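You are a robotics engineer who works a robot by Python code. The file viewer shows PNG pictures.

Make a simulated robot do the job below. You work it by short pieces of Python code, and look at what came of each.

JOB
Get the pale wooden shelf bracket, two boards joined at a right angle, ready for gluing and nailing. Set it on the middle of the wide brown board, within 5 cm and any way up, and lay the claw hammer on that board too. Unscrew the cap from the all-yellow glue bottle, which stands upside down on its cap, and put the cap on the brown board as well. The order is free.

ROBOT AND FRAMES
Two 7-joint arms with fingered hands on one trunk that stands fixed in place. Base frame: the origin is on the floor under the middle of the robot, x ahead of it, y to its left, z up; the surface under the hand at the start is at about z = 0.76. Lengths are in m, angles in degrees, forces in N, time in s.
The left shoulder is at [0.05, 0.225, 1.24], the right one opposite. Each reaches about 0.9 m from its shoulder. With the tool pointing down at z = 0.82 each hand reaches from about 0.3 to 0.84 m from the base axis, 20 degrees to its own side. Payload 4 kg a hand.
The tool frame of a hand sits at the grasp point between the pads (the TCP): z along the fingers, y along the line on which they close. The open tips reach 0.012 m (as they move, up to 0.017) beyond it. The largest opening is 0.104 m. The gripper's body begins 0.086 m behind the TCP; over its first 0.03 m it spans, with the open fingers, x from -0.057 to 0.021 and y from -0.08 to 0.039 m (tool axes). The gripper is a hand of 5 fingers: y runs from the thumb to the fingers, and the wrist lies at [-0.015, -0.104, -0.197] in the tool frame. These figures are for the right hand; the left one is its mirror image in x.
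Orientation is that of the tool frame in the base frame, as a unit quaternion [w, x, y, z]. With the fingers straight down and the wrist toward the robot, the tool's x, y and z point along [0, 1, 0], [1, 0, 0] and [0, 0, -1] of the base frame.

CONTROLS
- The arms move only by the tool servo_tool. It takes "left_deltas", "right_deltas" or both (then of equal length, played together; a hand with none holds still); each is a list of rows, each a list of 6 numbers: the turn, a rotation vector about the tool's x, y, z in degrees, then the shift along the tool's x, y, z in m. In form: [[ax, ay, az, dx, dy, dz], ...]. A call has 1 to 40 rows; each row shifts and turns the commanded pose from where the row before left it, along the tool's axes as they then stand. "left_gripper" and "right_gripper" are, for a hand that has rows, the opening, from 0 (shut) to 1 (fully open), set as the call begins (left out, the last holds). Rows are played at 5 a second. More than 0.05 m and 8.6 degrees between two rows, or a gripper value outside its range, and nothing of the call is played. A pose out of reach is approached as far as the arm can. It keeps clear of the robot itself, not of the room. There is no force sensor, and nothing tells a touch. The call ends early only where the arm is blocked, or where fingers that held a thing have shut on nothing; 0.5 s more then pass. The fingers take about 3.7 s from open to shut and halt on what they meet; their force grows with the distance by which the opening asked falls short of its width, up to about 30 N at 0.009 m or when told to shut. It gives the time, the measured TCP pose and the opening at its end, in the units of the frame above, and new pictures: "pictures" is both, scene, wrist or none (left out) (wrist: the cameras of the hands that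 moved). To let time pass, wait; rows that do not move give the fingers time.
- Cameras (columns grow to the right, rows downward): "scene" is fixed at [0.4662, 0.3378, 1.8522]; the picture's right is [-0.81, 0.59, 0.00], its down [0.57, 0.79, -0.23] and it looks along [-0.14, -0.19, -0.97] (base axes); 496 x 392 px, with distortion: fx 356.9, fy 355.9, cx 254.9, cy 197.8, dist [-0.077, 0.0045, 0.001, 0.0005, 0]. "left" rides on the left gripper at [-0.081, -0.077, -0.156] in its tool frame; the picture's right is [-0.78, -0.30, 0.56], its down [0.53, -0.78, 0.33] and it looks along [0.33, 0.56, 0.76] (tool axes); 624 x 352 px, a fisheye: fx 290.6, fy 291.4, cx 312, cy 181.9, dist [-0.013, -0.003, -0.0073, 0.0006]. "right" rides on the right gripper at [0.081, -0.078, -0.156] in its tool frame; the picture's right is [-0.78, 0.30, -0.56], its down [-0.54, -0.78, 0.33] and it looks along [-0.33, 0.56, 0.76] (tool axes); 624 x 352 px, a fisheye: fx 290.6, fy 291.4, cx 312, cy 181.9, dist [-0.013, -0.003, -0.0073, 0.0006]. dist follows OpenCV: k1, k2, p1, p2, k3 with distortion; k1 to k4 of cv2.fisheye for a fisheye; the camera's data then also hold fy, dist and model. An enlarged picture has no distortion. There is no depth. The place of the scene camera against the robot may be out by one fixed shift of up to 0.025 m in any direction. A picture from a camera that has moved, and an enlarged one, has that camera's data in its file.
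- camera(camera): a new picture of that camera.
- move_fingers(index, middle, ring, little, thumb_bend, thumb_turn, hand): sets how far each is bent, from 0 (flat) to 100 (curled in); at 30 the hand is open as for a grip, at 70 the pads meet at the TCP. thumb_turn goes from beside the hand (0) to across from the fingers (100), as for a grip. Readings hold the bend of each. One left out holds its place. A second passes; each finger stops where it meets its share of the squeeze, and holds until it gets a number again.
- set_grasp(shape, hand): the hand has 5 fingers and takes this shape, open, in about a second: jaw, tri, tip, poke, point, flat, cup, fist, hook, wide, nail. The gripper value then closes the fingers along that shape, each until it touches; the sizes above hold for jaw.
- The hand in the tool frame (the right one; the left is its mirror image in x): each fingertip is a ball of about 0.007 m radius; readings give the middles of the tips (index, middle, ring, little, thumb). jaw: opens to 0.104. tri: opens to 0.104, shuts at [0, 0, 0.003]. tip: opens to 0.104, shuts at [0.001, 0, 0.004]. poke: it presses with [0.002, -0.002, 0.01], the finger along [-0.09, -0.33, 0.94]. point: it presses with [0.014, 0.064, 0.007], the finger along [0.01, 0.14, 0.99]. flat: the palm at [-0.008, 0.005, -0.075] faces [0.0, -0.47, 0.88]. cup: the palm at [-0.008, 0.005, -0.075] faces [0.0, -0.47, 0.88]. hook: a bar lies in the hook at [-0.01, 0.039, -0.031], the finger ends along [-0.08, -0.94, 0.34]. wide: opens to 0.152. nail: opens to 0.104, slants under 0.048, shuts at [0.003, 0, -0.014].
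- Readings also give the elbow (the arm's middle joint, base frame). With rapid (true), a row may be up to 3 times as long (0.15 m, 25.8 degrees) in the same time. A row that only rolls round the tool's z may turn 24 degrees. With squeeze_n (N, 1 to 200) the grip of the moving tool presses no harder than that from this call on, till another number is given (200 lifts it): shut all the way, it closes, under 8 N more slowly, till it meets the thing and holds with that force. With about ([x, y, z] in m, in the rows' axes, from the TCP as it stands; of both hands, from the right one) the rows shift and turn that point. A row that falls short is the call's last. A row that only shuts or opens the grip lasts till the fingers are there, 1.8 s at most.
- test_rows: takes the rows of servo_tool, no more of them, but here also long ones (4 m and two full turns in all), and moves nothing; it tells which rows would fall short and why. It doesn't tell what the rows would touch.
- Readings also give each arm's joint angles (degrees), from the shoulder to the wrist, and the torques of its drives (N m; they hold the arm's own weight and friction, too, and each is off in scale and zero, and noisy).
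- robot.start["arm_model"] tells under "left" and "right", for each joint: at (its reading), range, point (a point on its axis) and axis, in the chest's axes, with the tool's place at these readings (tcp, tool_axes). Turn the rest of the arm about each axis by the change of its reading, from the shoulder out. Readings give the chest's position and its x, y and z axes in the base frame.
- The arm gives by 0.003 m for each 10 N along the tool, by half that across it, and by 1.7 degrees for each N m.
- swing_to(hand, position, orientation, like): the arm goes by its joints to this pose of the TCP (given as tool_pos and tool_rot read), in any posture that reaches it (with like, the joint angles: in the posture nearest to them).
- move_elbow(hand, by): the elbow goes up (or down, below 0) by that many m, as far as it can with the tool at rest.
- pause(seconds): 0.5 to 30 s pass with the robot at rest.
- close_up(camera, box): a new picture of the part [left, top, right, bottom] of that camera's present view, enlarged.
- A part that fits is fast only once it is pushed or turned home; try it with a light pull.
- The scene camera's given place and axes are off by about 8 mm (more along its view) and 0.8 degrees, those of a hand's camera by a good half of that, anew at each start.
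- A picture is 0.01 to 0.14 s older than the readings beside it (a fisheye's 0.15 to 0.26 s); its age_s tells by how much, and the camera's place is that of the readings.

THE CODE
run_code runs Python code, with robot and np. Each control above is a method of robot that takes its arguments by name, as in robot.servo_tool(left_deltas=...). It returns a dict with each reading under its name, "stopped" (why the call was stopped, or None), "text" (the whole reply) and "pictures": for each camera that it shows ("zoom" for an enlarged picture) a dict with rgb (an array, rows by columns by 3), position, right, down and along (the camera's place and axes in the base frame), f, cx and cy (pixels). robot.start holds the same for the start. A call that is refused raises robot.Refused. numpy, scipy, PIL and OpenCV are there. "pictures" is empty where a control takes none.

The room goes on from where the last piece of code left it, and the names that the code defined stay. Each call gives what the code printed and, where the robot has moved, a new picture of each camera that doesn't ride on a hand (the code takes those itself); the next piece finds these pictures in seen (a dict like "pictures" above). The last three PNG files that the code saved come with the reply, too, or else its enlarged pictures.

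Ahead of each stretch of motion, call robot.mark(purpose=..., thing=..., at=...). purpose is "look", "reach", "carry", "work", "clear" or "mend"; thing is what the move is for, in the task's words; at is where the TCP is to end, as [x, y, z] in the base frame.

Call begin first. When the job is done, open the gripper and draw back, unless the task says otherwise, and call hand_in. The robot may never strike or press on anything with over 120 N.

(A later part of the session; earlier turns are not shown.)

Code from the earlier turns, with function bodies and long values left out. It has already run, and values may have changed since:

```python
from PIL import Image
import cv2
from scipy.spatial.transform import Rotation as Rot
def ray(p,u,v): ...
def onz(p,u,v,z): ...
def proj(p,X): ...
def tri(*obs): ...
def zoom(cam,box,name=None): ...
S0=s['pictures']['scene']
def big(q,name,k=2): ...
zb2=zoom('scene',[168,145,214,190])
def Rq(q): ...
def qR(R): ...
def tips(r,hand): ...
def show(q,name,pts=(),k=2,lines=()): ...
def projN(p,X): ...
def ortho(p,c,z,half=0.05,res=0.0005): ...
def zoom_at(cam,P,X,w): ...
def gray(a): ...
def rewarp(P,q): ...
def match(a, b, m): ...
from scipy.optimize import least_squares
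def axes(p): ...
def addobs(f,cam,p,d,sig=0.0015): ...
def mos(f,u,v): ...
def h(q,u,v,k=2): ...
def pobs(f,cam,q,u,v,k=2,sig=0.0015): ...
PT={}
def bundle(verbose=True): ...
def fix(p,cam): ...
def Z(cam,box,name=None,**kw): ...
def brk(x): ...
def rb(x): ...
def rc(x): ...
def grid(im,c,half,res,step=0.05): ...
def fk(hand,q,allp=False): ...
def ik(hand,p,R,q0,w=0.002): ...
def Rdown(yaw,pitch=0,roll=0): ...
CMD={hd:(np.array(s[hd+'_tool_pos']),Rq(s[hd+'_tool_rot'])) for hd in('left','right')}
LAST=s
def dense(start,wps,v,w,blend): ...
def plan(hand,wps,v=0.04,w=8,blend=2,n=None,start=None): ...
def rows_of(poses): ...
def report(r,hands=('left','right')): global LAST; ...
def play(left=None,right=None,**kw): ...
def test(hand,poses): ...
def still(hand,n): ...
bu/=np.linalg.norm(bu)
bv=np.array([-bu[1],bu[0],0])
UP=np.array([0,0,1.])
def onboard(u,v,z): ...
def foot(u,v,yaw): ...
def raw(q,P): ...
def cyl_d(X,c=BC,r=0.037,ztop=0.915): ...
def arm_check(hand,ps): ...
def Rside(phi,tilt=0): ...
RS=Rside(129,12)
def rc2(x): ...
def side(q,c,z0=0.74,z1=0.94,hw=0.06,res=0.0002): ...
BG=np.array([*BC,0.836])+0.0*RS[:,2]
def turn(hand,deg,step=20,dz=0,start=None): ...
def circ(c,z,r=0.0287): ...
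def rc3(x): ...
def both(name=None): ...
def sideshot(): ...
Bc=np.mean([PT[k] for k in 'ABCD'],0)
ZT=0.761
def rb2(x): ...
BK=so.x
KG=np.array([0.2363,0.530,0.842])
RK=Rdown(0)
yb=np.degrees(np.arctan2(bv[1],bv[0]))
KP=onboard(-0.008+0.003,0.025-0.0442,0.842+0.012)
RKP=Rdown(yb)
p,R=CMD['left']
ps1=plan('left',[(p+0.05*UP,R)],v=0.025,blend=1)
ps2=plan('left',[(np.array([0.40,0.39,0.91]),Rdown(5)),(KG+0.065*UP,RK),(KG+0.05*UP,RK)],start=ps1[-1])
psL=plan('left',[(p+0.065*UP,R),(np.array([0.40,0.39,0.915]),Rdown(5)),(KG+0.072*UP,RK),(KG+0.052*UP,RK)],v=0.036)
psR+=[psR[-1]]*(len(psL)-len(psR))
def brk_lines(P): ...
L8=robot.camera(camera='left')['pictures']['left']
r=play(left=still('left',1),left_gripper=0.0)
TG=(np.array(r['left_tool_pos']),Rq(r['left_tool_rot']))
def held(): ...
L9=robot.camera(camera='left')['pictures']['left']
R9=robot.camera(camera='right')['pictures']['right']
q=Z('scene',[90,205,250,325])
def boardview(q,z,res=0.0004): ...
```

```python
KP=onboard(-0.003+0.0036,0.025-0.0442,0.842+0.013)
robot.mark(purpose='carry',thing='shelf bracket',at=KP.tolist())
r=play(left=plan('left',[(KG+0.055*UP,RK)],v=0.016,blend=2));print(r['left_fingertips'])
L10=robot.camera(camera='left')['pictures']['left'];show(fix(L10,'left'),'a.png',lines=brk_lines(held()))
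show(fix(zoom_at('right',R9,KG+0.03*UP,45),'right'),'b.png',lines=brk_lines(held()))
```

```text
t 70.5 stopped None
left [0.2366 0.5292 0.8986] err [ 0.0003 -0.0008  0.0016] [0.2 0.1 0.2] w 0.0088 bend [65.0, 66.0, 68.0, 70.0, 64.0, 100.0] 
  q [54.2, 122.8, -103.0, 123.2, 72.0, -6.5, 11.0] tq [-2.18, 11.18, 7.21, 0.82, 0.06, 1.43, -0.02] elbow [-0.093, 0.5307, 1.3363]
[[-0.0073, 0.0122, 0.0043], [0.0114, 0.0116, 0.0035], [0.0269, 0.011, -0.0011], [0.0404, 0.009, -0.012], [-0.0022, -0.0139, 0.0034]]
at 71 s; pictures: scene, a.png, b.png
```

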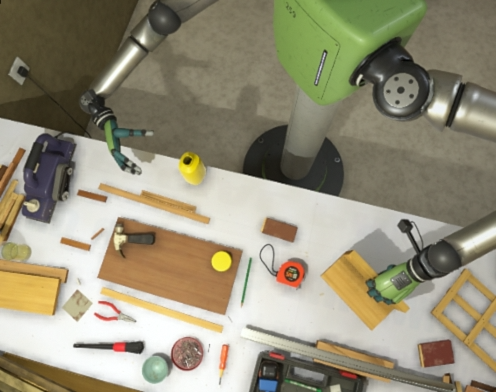

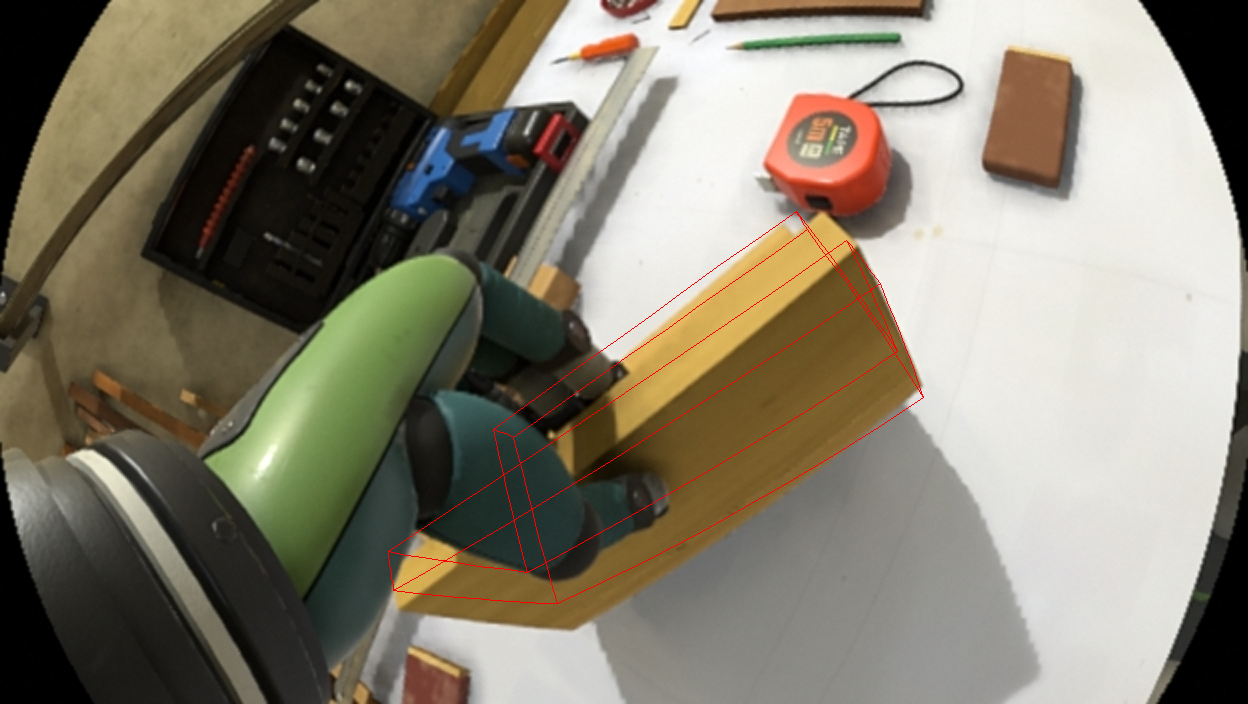

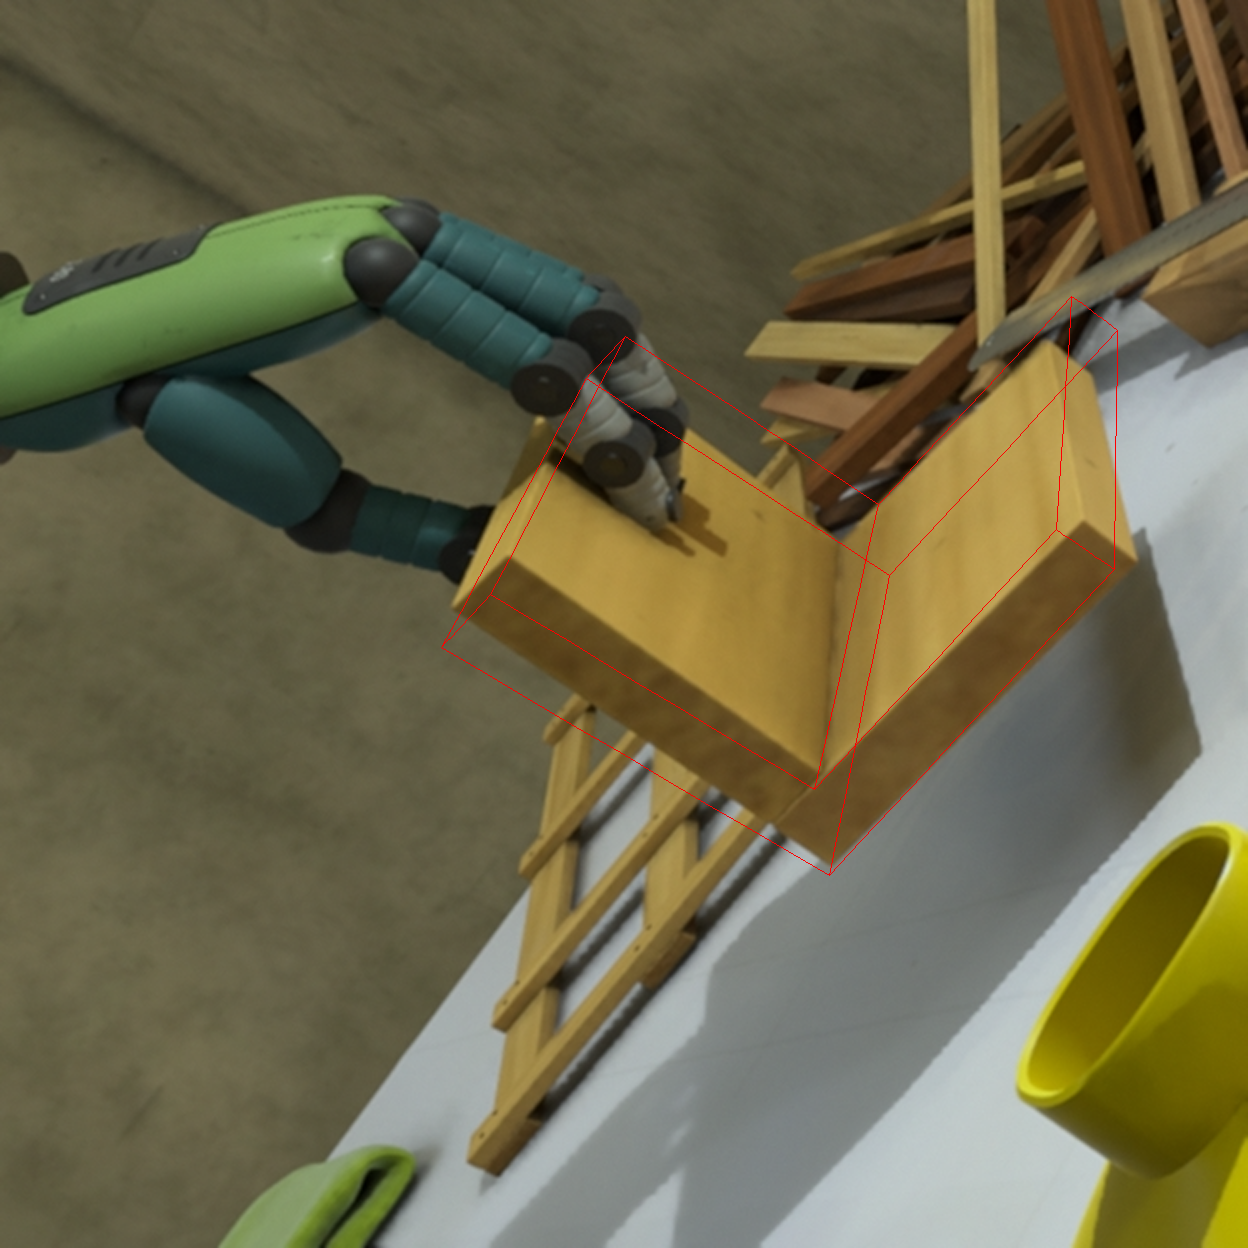

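```python
zr10=fix(zoom_at('right',R9,KG+0.03*UP,45),'right');L10f=fix(L10,'left')
x0,y0,a_,Lk,Wk,Hk,tk=BK
def fitpose(ob,x=np.zeros(6)):
    p=np.array(LAST['left_tool_pos']);R=Rq(LAST['left_tool_rot']);P=brk(BK)
    def mk(x):
        D=Rot.from_rotvec(x[3:]).as_matrix()
        return lambda w,l,z:p+R@(D@TG[1].T@(P(w,l,z)-TG[0])+x[:3])
    so=least_squares(lambda x:np.concatenate([(projN(q,mk(x)(*c))*2-.5-uv)/q['f']*np.linalg.norm(p-q['position'])*500 for q,c,uv in ob]),x)
    print('in hand',so.x[:3],np.degrees(so.x[3:]),'res mm',abs(so.fun).max().round(1));return so.x,mk(so.x)
ob=[(zr10,(0,-Lk/2,Hk),(451,605)),(zr10,(tk,-Lk/2,Hk),(511,555)),(zr10,(0,-Lk/2,0),(831,862)),(zr10,(Wk,-Lk/2,0),(1138,560)),(zr10,(Wk,-Lk/2,tk),(1083,521)),(zr10,(Wk,Lk/2,tk),(1044,340)),(zr10,(tk,Lk/2,tk),(838,539)),
(L10f,(tk,-Lk/2,Hk),(821,211)),(L10f,(0,-Lk/2,Hk),(857,248)),(L10f,(0,-Lk/2,0),(923,387)),(L10f,(0,Lk/2,0),(575,630)),(L10f,(0,Lk/2,Hk),(399,609))]
xh,Ph=fitpose(ob)
def place_pose(xh,u=-0.003,v=0.025,dz=0):
    D=Rot.from_rotvec(xh[3:]).as_matrix();Rz=Rot.from_rotvec(UP*(np.radians(yb)-BK[2])).as_matrix()
    R=Rz@(D@TG[1].T).T;c=D@TG[1].T@(brk(BK)(Wk/2,0,0)-TG[0])+xh[:3]
    return onboard(u,v,ZT+0.012+dz)-R@c,R
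KP,RKP=place_pose(xh);print(KP,RKP)
top=lambda X,z:np.array([X[0],X[1],z])
ps=plan('left',[(top(KG+[0.02,-0.02,0],0.935),Rdown(2)),(top(KP,0.925),RKP),(KP+0.035*UP,RKP)],v=0.034,blend=3);print(len(ps))
t=robot.test_rows(left_deltas=rows_of(ps+[(KP,RKP)]))['text'];print(t)
if t.startswith('every'):
    r=play(left=ps);print(r['left_fingertips'])
    def nowP(x):
        p=np.array(LAST['left_tool_pos']);R=Rq(LAST['left_tool_rot']);P=brk(BK);D=Rot.from_rotvec(x[3:]).as_matrix()
        return lambda w,l,z:p+R@(D@TG[1].T@(P(w,l,z)-TG[0])+x[:3])
    L11=fix(robot.camera(camera='left')['pictures']['left'],'left');show(L11,'a.png',lines=brk_lines(nowP(xh)))
    zr11=fix(zoom_at('right',R9,KP,105),'right');show(zr11,'b.png',lines=brk_lines(nowP(xh)))
    zs11=Z('scene',[90,205,250,325],'c.png',lines=brk_lines(nowP(xh)))
```

```text
in hand [-0.0013 -0.0009 -0.0018] [ 4.227  -0.5572 -5.8648] res mm 2.4
[0.6624 0.1369 0.8543] [[-0.5441  0.8374  0.0522]
 [ 0.8389  0.5417  0.0532]
 [ 0.0163  0.0728 -0.9972]]
23
every row is in reach
left fingertips at the last pose, as now bent (base frame): [[0.677, 0.137, 0.85], [0.666, 0.151, 0.851], [0.656, 0.164, 0.856], [0.647, 0.175, 0.867], [0.651, 0.126, 0.85]]
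t 75.3 stopped None
left [0.6613 0.1362 0.8884] err [-0.0011 -0.0007 -0.0009] [-0.1 -0.3 -0.4] w 0.0087 bend [65.0, 66.0, 67.0, 69.0, 64.0, 100.0] 
  q [80.1, 22.3, -102.5, 79.1, 41.4, -78.4, 102.2] tq [17.13, 0.0, 8.6, 0.87, -1.67, -0.41, 0.03] elbow [0.3776, 0.338, 1.1775]
[[-0.005, 0.0132, 0.004], [0.0104, 0.0118, 0.0043], [0.0273, 0.0117, -0.0015], [0.0424, 0.0114, -0.013], [-0.0008, -0.014, 0.0029]]
at 75 s; pictures: scene, a.png, b.png, c.png
```

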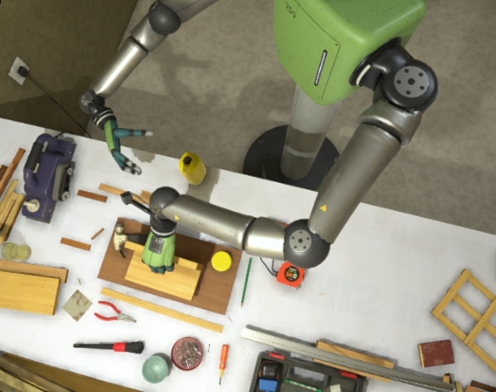

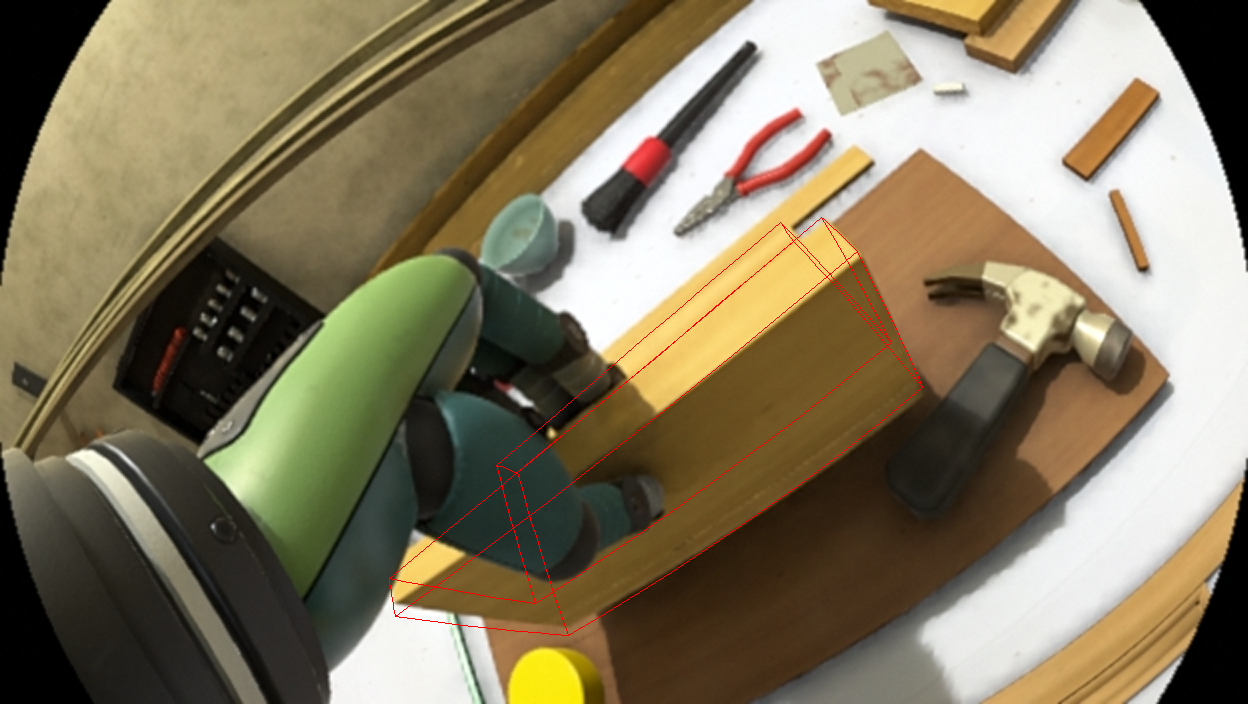

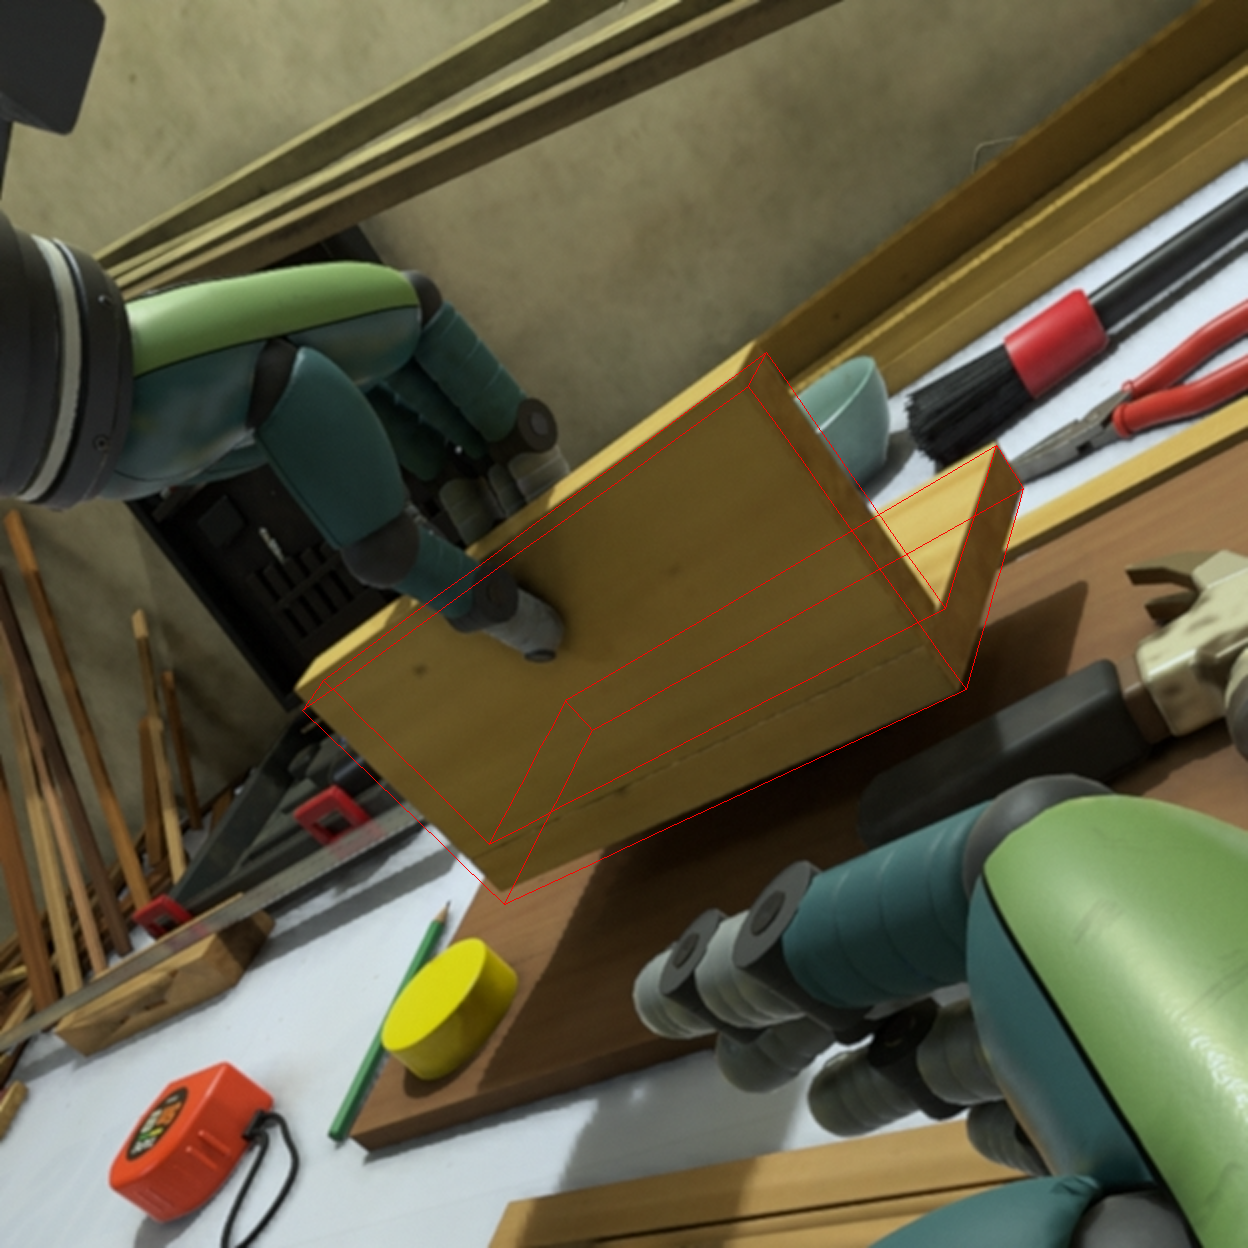

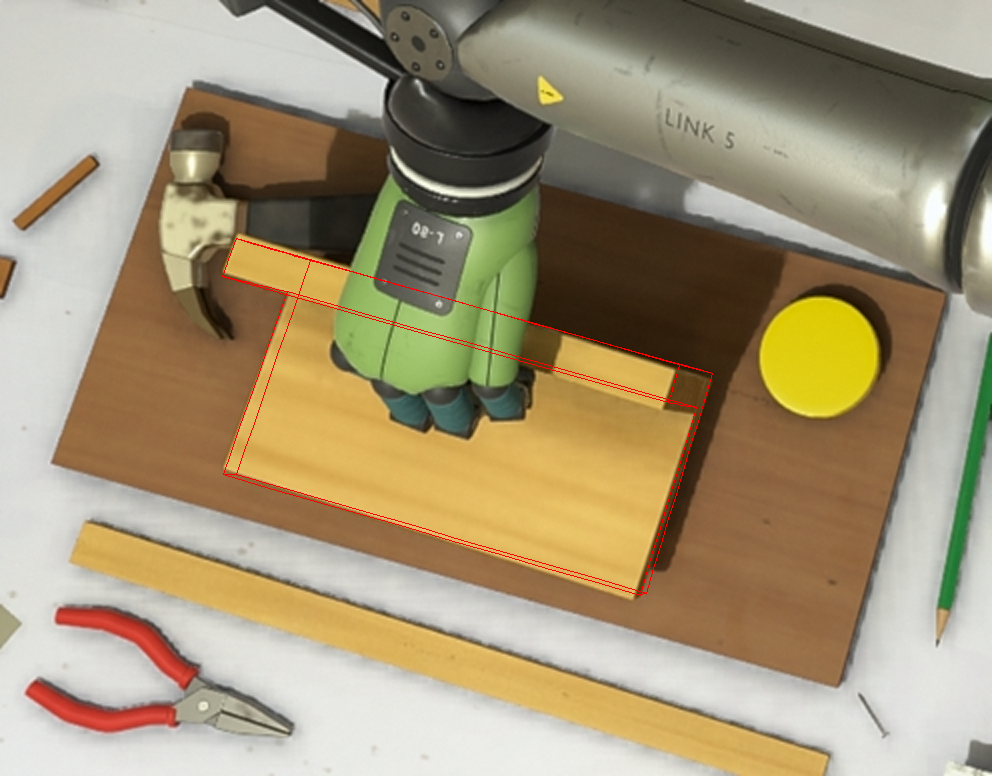

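```python
KP2=KP+0.0015*bv-0.001*UP
r=play(left=plan('left',[(KP2,RKP)],v=0.012,blend=2));print(r['left_fingertips'])
zr12=fix(zoom_at('right',R9,KP-0.04*UP,90),'right');show(zr12,'a.png')
L12=fix(robot.camera(camera='left')['pictures']['left'],'left');show(L12,'b.png',lines=brk_lines(nowP(xh)))
```

```text
t 76.7 stopped None
left [0.6643 0.1362 0.8551] err [ 0.0008 -0.0016  0.0018] [ 0.   0.  -0.3] w 0.0088 bend [66.0, 66.0, 67.0, 68.0, 64.0, 100.0] 
  q [77.5, 20.7, -104.1, 75.4, 39.9, -75.3, 103.4] tq [14.56, -0.06, 7.15, 0.17, -1.21, -0.17, -0.03] elbow [0.377, 0.3312, 1.1632]
[[-0.0076, 0.0118, 0.004], [0.0104, 0.0118, 0.0043], [0.0273, 0.0117, -0.0015], [0.041, 0.0123, -0.0115], [-0.0013, -0.0151, 0.0035]]
at 77 s; pictures: scene, a.png, b.png
```

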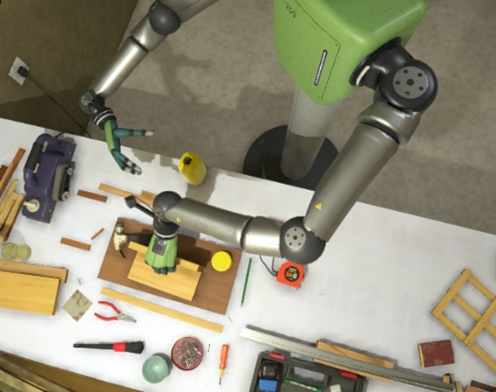

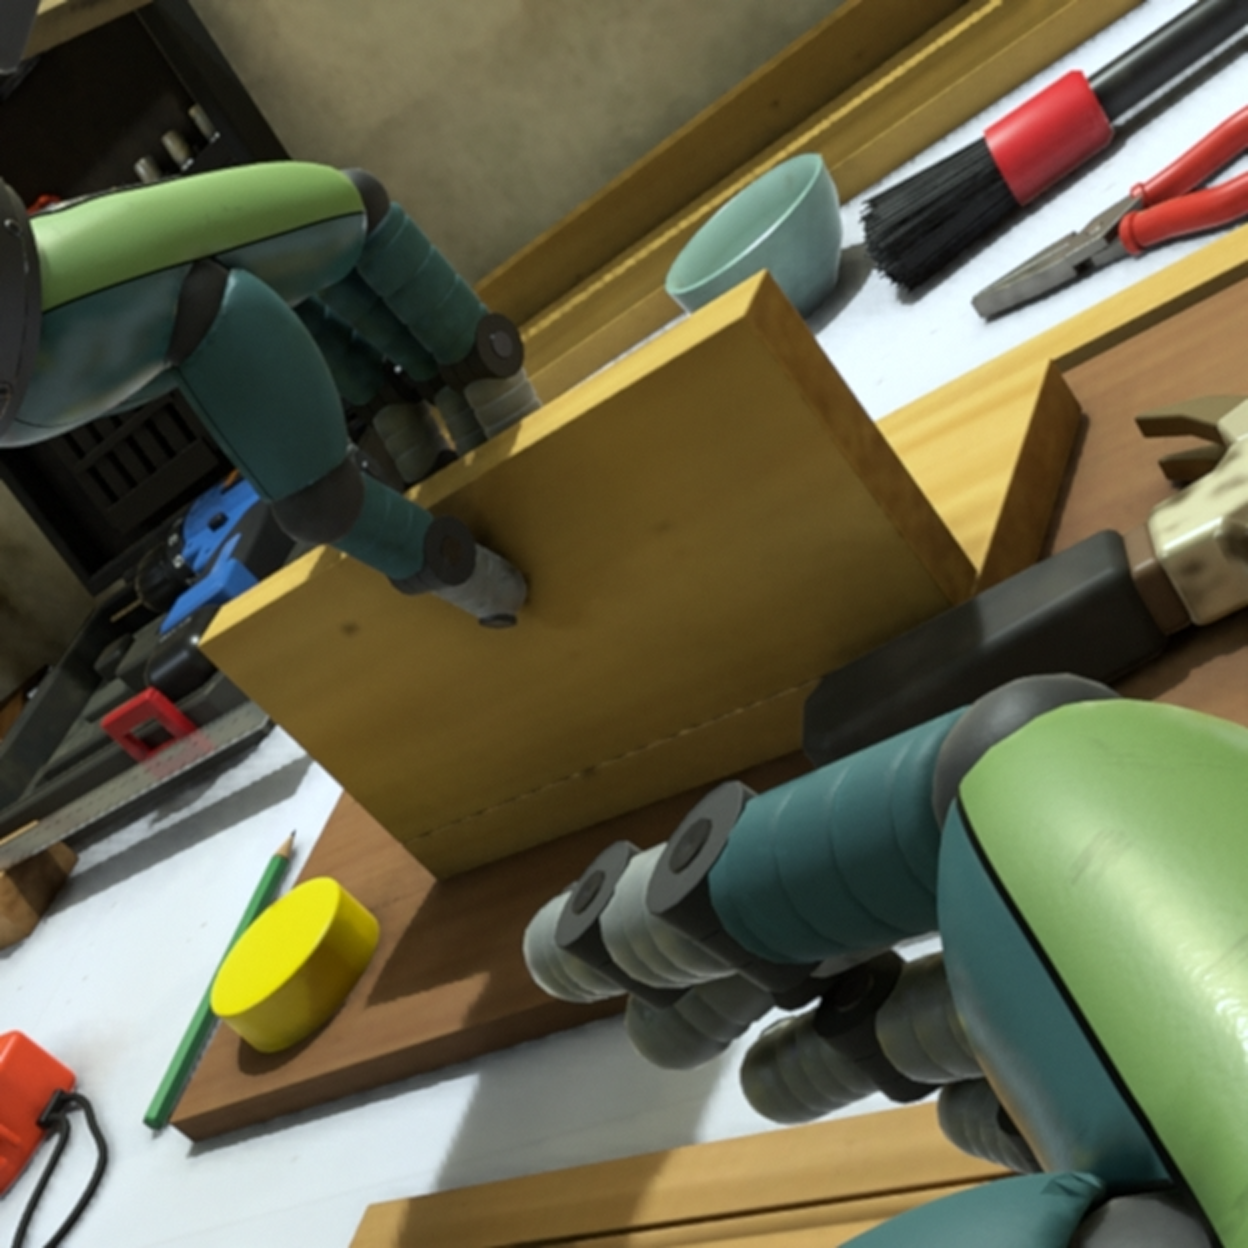

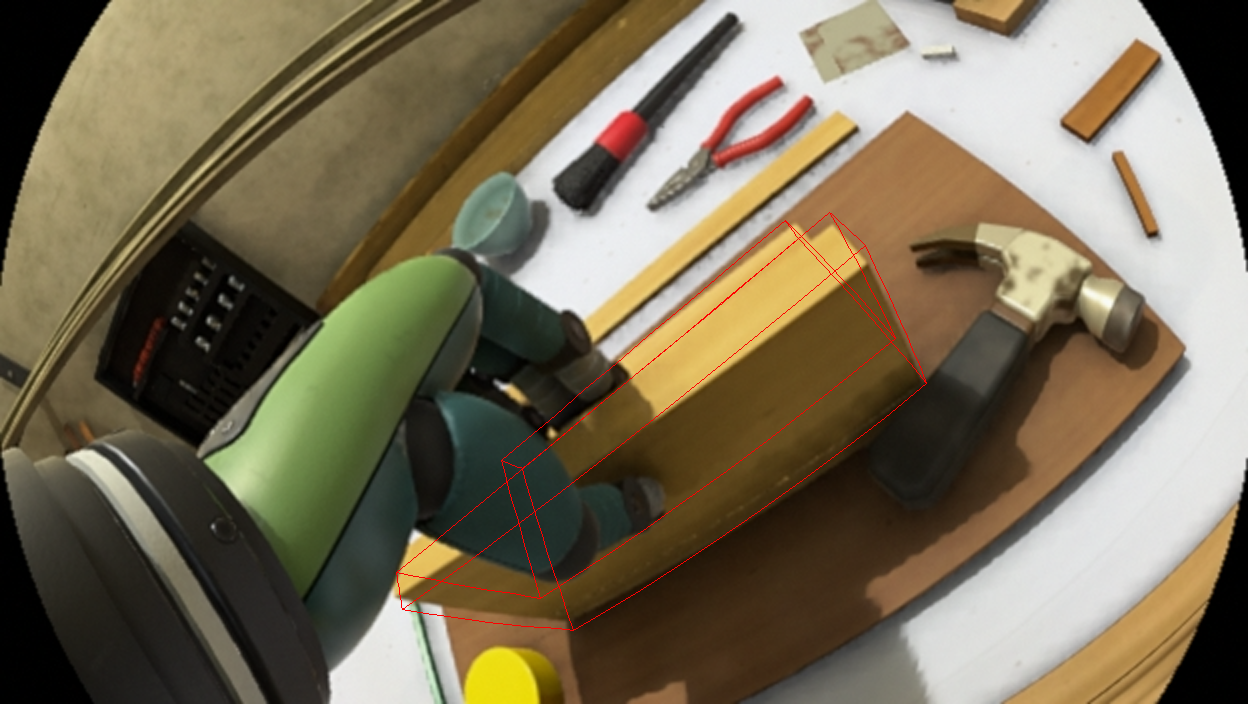

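```python
END=np.array([0.52,0.30,1.02])
robot.mark(purpose='clear',thing='shelf bracket',at=END.tolist())
r=play(left=still('left',1),left_gripper=0.5)
r=play(left=plan('left',[(KP2+0.085*UP,RKP),(END,Rdown(15))],v=0.034),left_gripper=1.0)
zf=Z('scene',[90,205,250,325],'a.png')
zg=Z('scene',[168,145,214,190]);Image.fromarray(np.hstack([zb2['rgb'],zg['rgb']])).save('b.png')
S1=robot.camera(camera='scene')['pictures']['scene']
Image.fromarray(cv2.resize(np.hstack([S0['rgb'],S1['rgb']]),None,fx=2,fy=2,interpolation=cv2.INTER_CUBIC)).save('c.png')
```

```text
t 78.3 stopped None
left [0.6639 0.1369 0.8536] err [ 0.0004 -0.0009  0.0003] [ 0.1 -0.  -0.3] w 0.0503 bend [50.0, 50.0, 50.0, 50.0, 51.0, 100.0] 
  q [77.3, 20.8, -104.2, 75.3, 39.7, -75.2, 103.5] tq [15.62, 0.22, 7.27, 0.72, -0.95, -0.36, -0.02] elbow [0.3751, 0.3271, 1.1624]
t 81.0 stopped None
left [0.5192 0.2981 1.019 ] err [-0.0008 -0.0019 -0.001 ] [-0.1 -0.1  0.1] w 0.0985 bend [30.0, 30.0, 30.0, 30.0, 34.0, 97.0] 
  q [94.4, 67.0, -99.5, 121.0, 52.6, -73.0, 76.4] tq [9.36, -1.65, 8.61, 0.31, -0.78, 0.05, -0.07] elbow [0.2052, 0.5382, 1.2456]
at 81 s; pictures: scene, a.png, b.png, c.png
```

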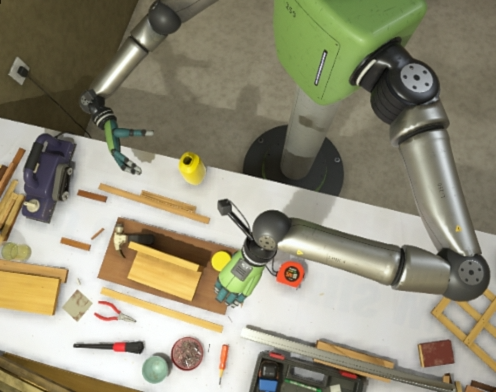

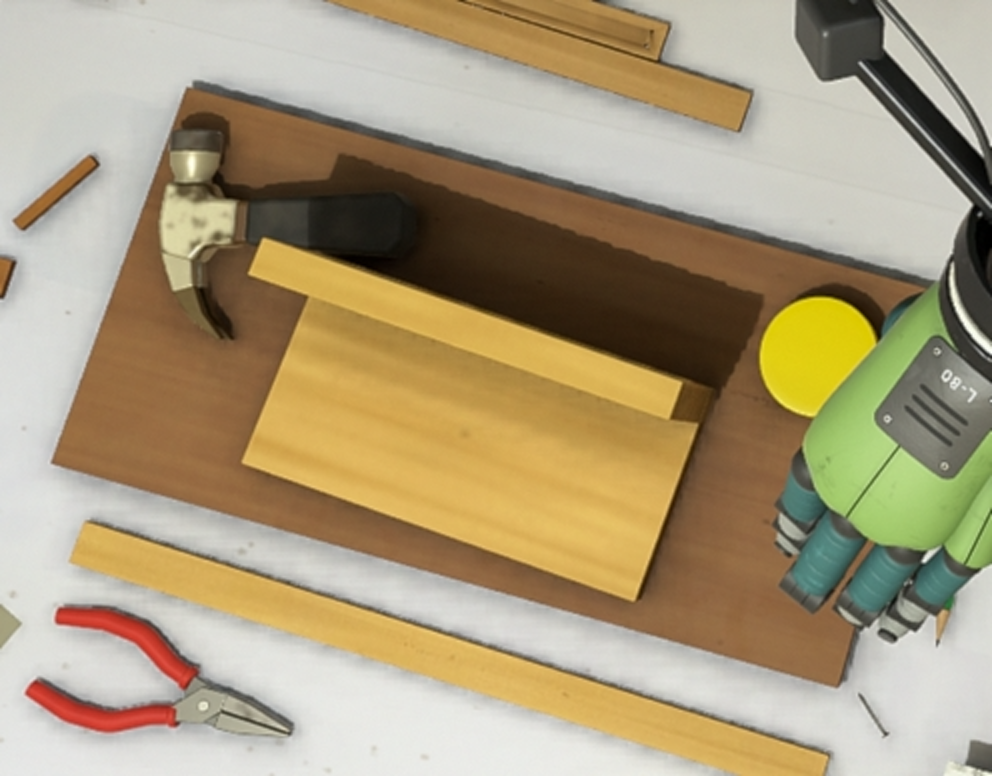

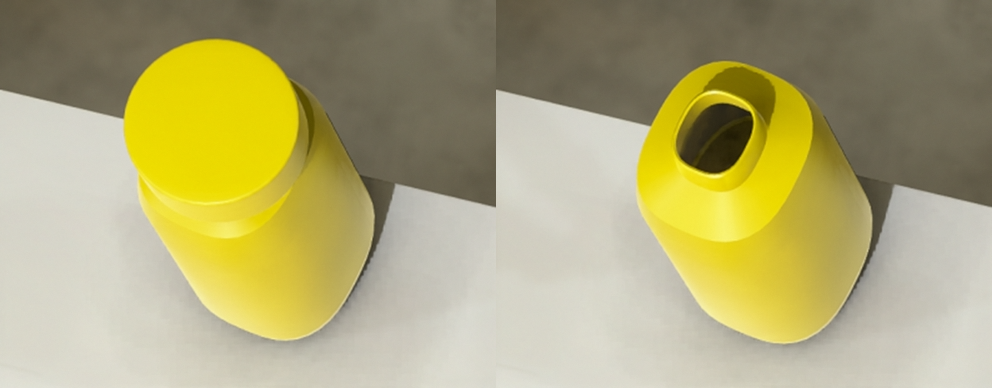

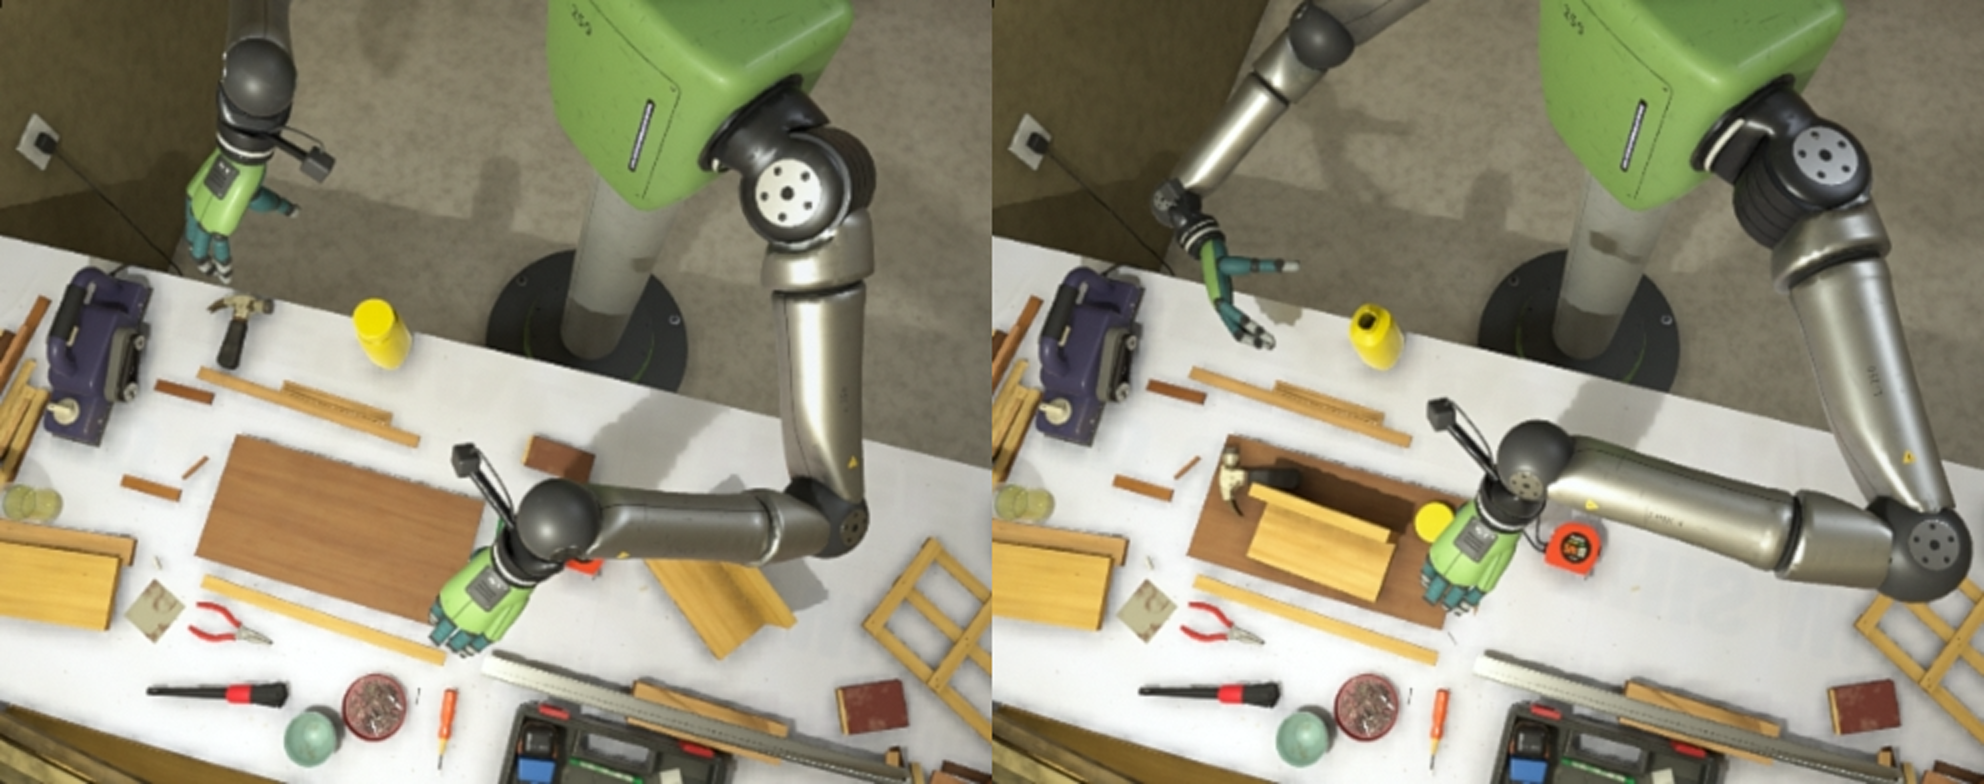

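```python
zb_=Bc[2]
cs=[onz(*h(zf,243,462),zb_+tk),onz(*h(zf,637,600),zb_+tk),onz(*h(zf,263,238),zb_+Hk),onz(*h(zf,682,381),zb_+Hk)]
uv=np.array([[(c-Bc)@bu,(c-Bc)@bv] for c in cs]);print(uv,uv.mean(0),np.linalg.norm(uv.mean(0)))
print('board middle now',(onz(*h(zf,188,88),zb_)+onz(*h(zf,838,686),zb_))/2,Bc)
Lf=robot.camera(camera='left')['pictures']['left'];show(fix(zoom_at('left',Lf,Bc,130),'left'),'a.png')
```

```text
[[ 0.1039  0.0716]
 [-0.0998  0.0836]
 [ 0.0993 -0.0329]
 [-0.1043 -0.021 ]] [-0.0002  0.0253] 0.025314585677339647
board middle now [0.6768 0.1498 0.7746] [0.6767 0.148  0.7746]
at 81 s; pictures: a.png
```

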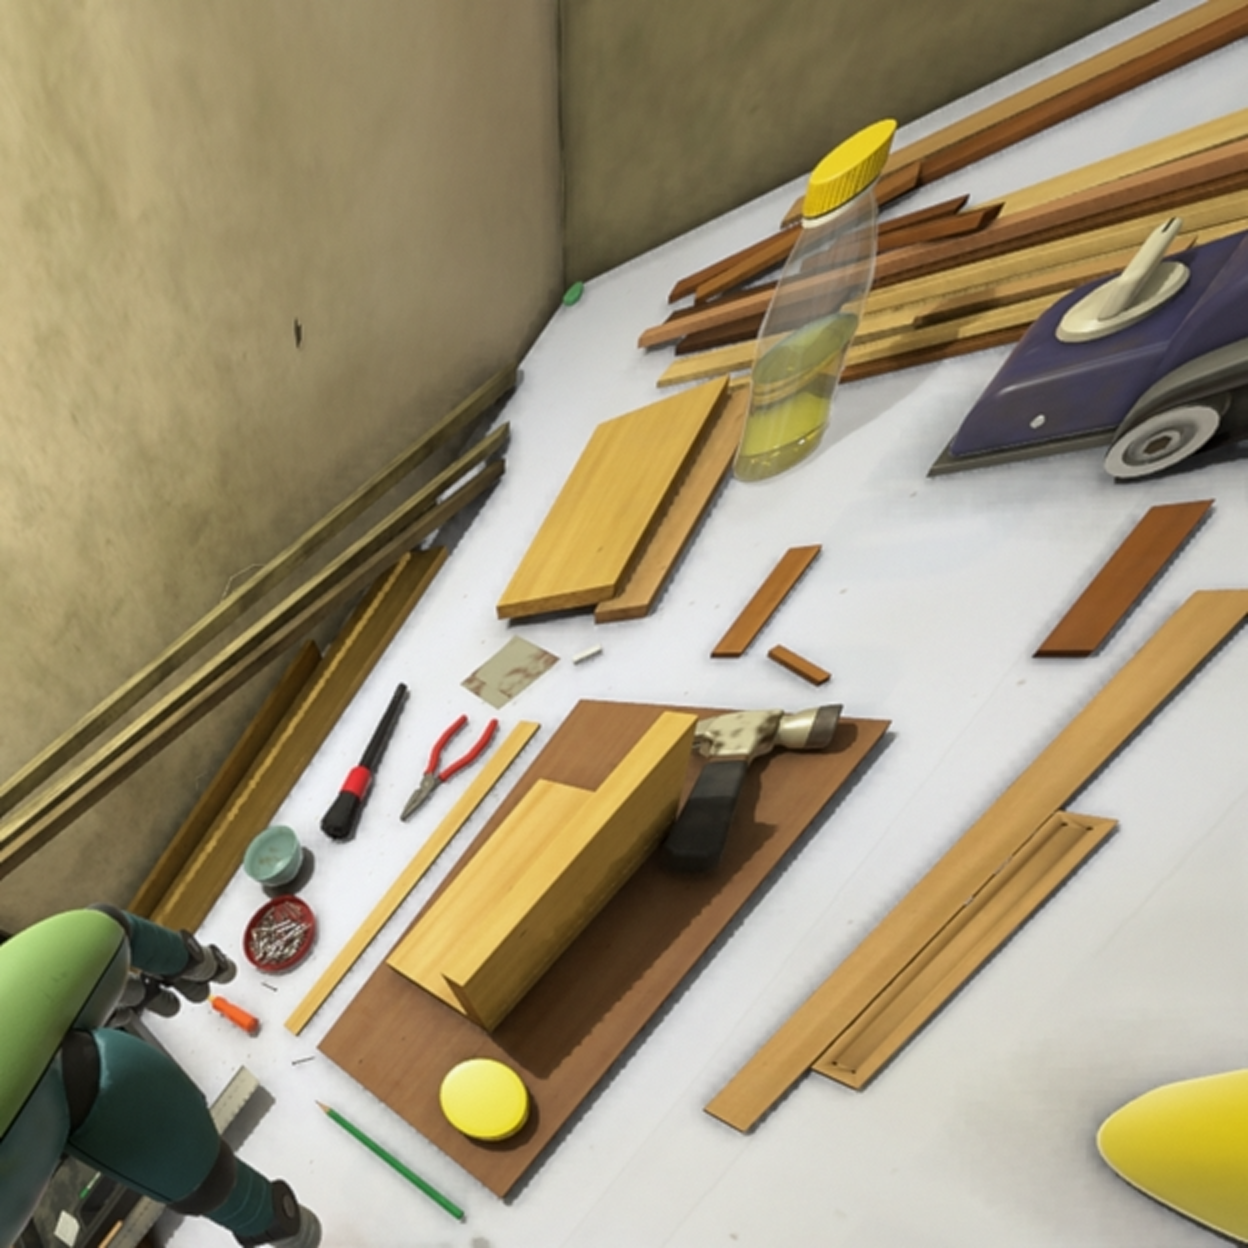

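Request:
hand_in()

```text
Handed in.
```

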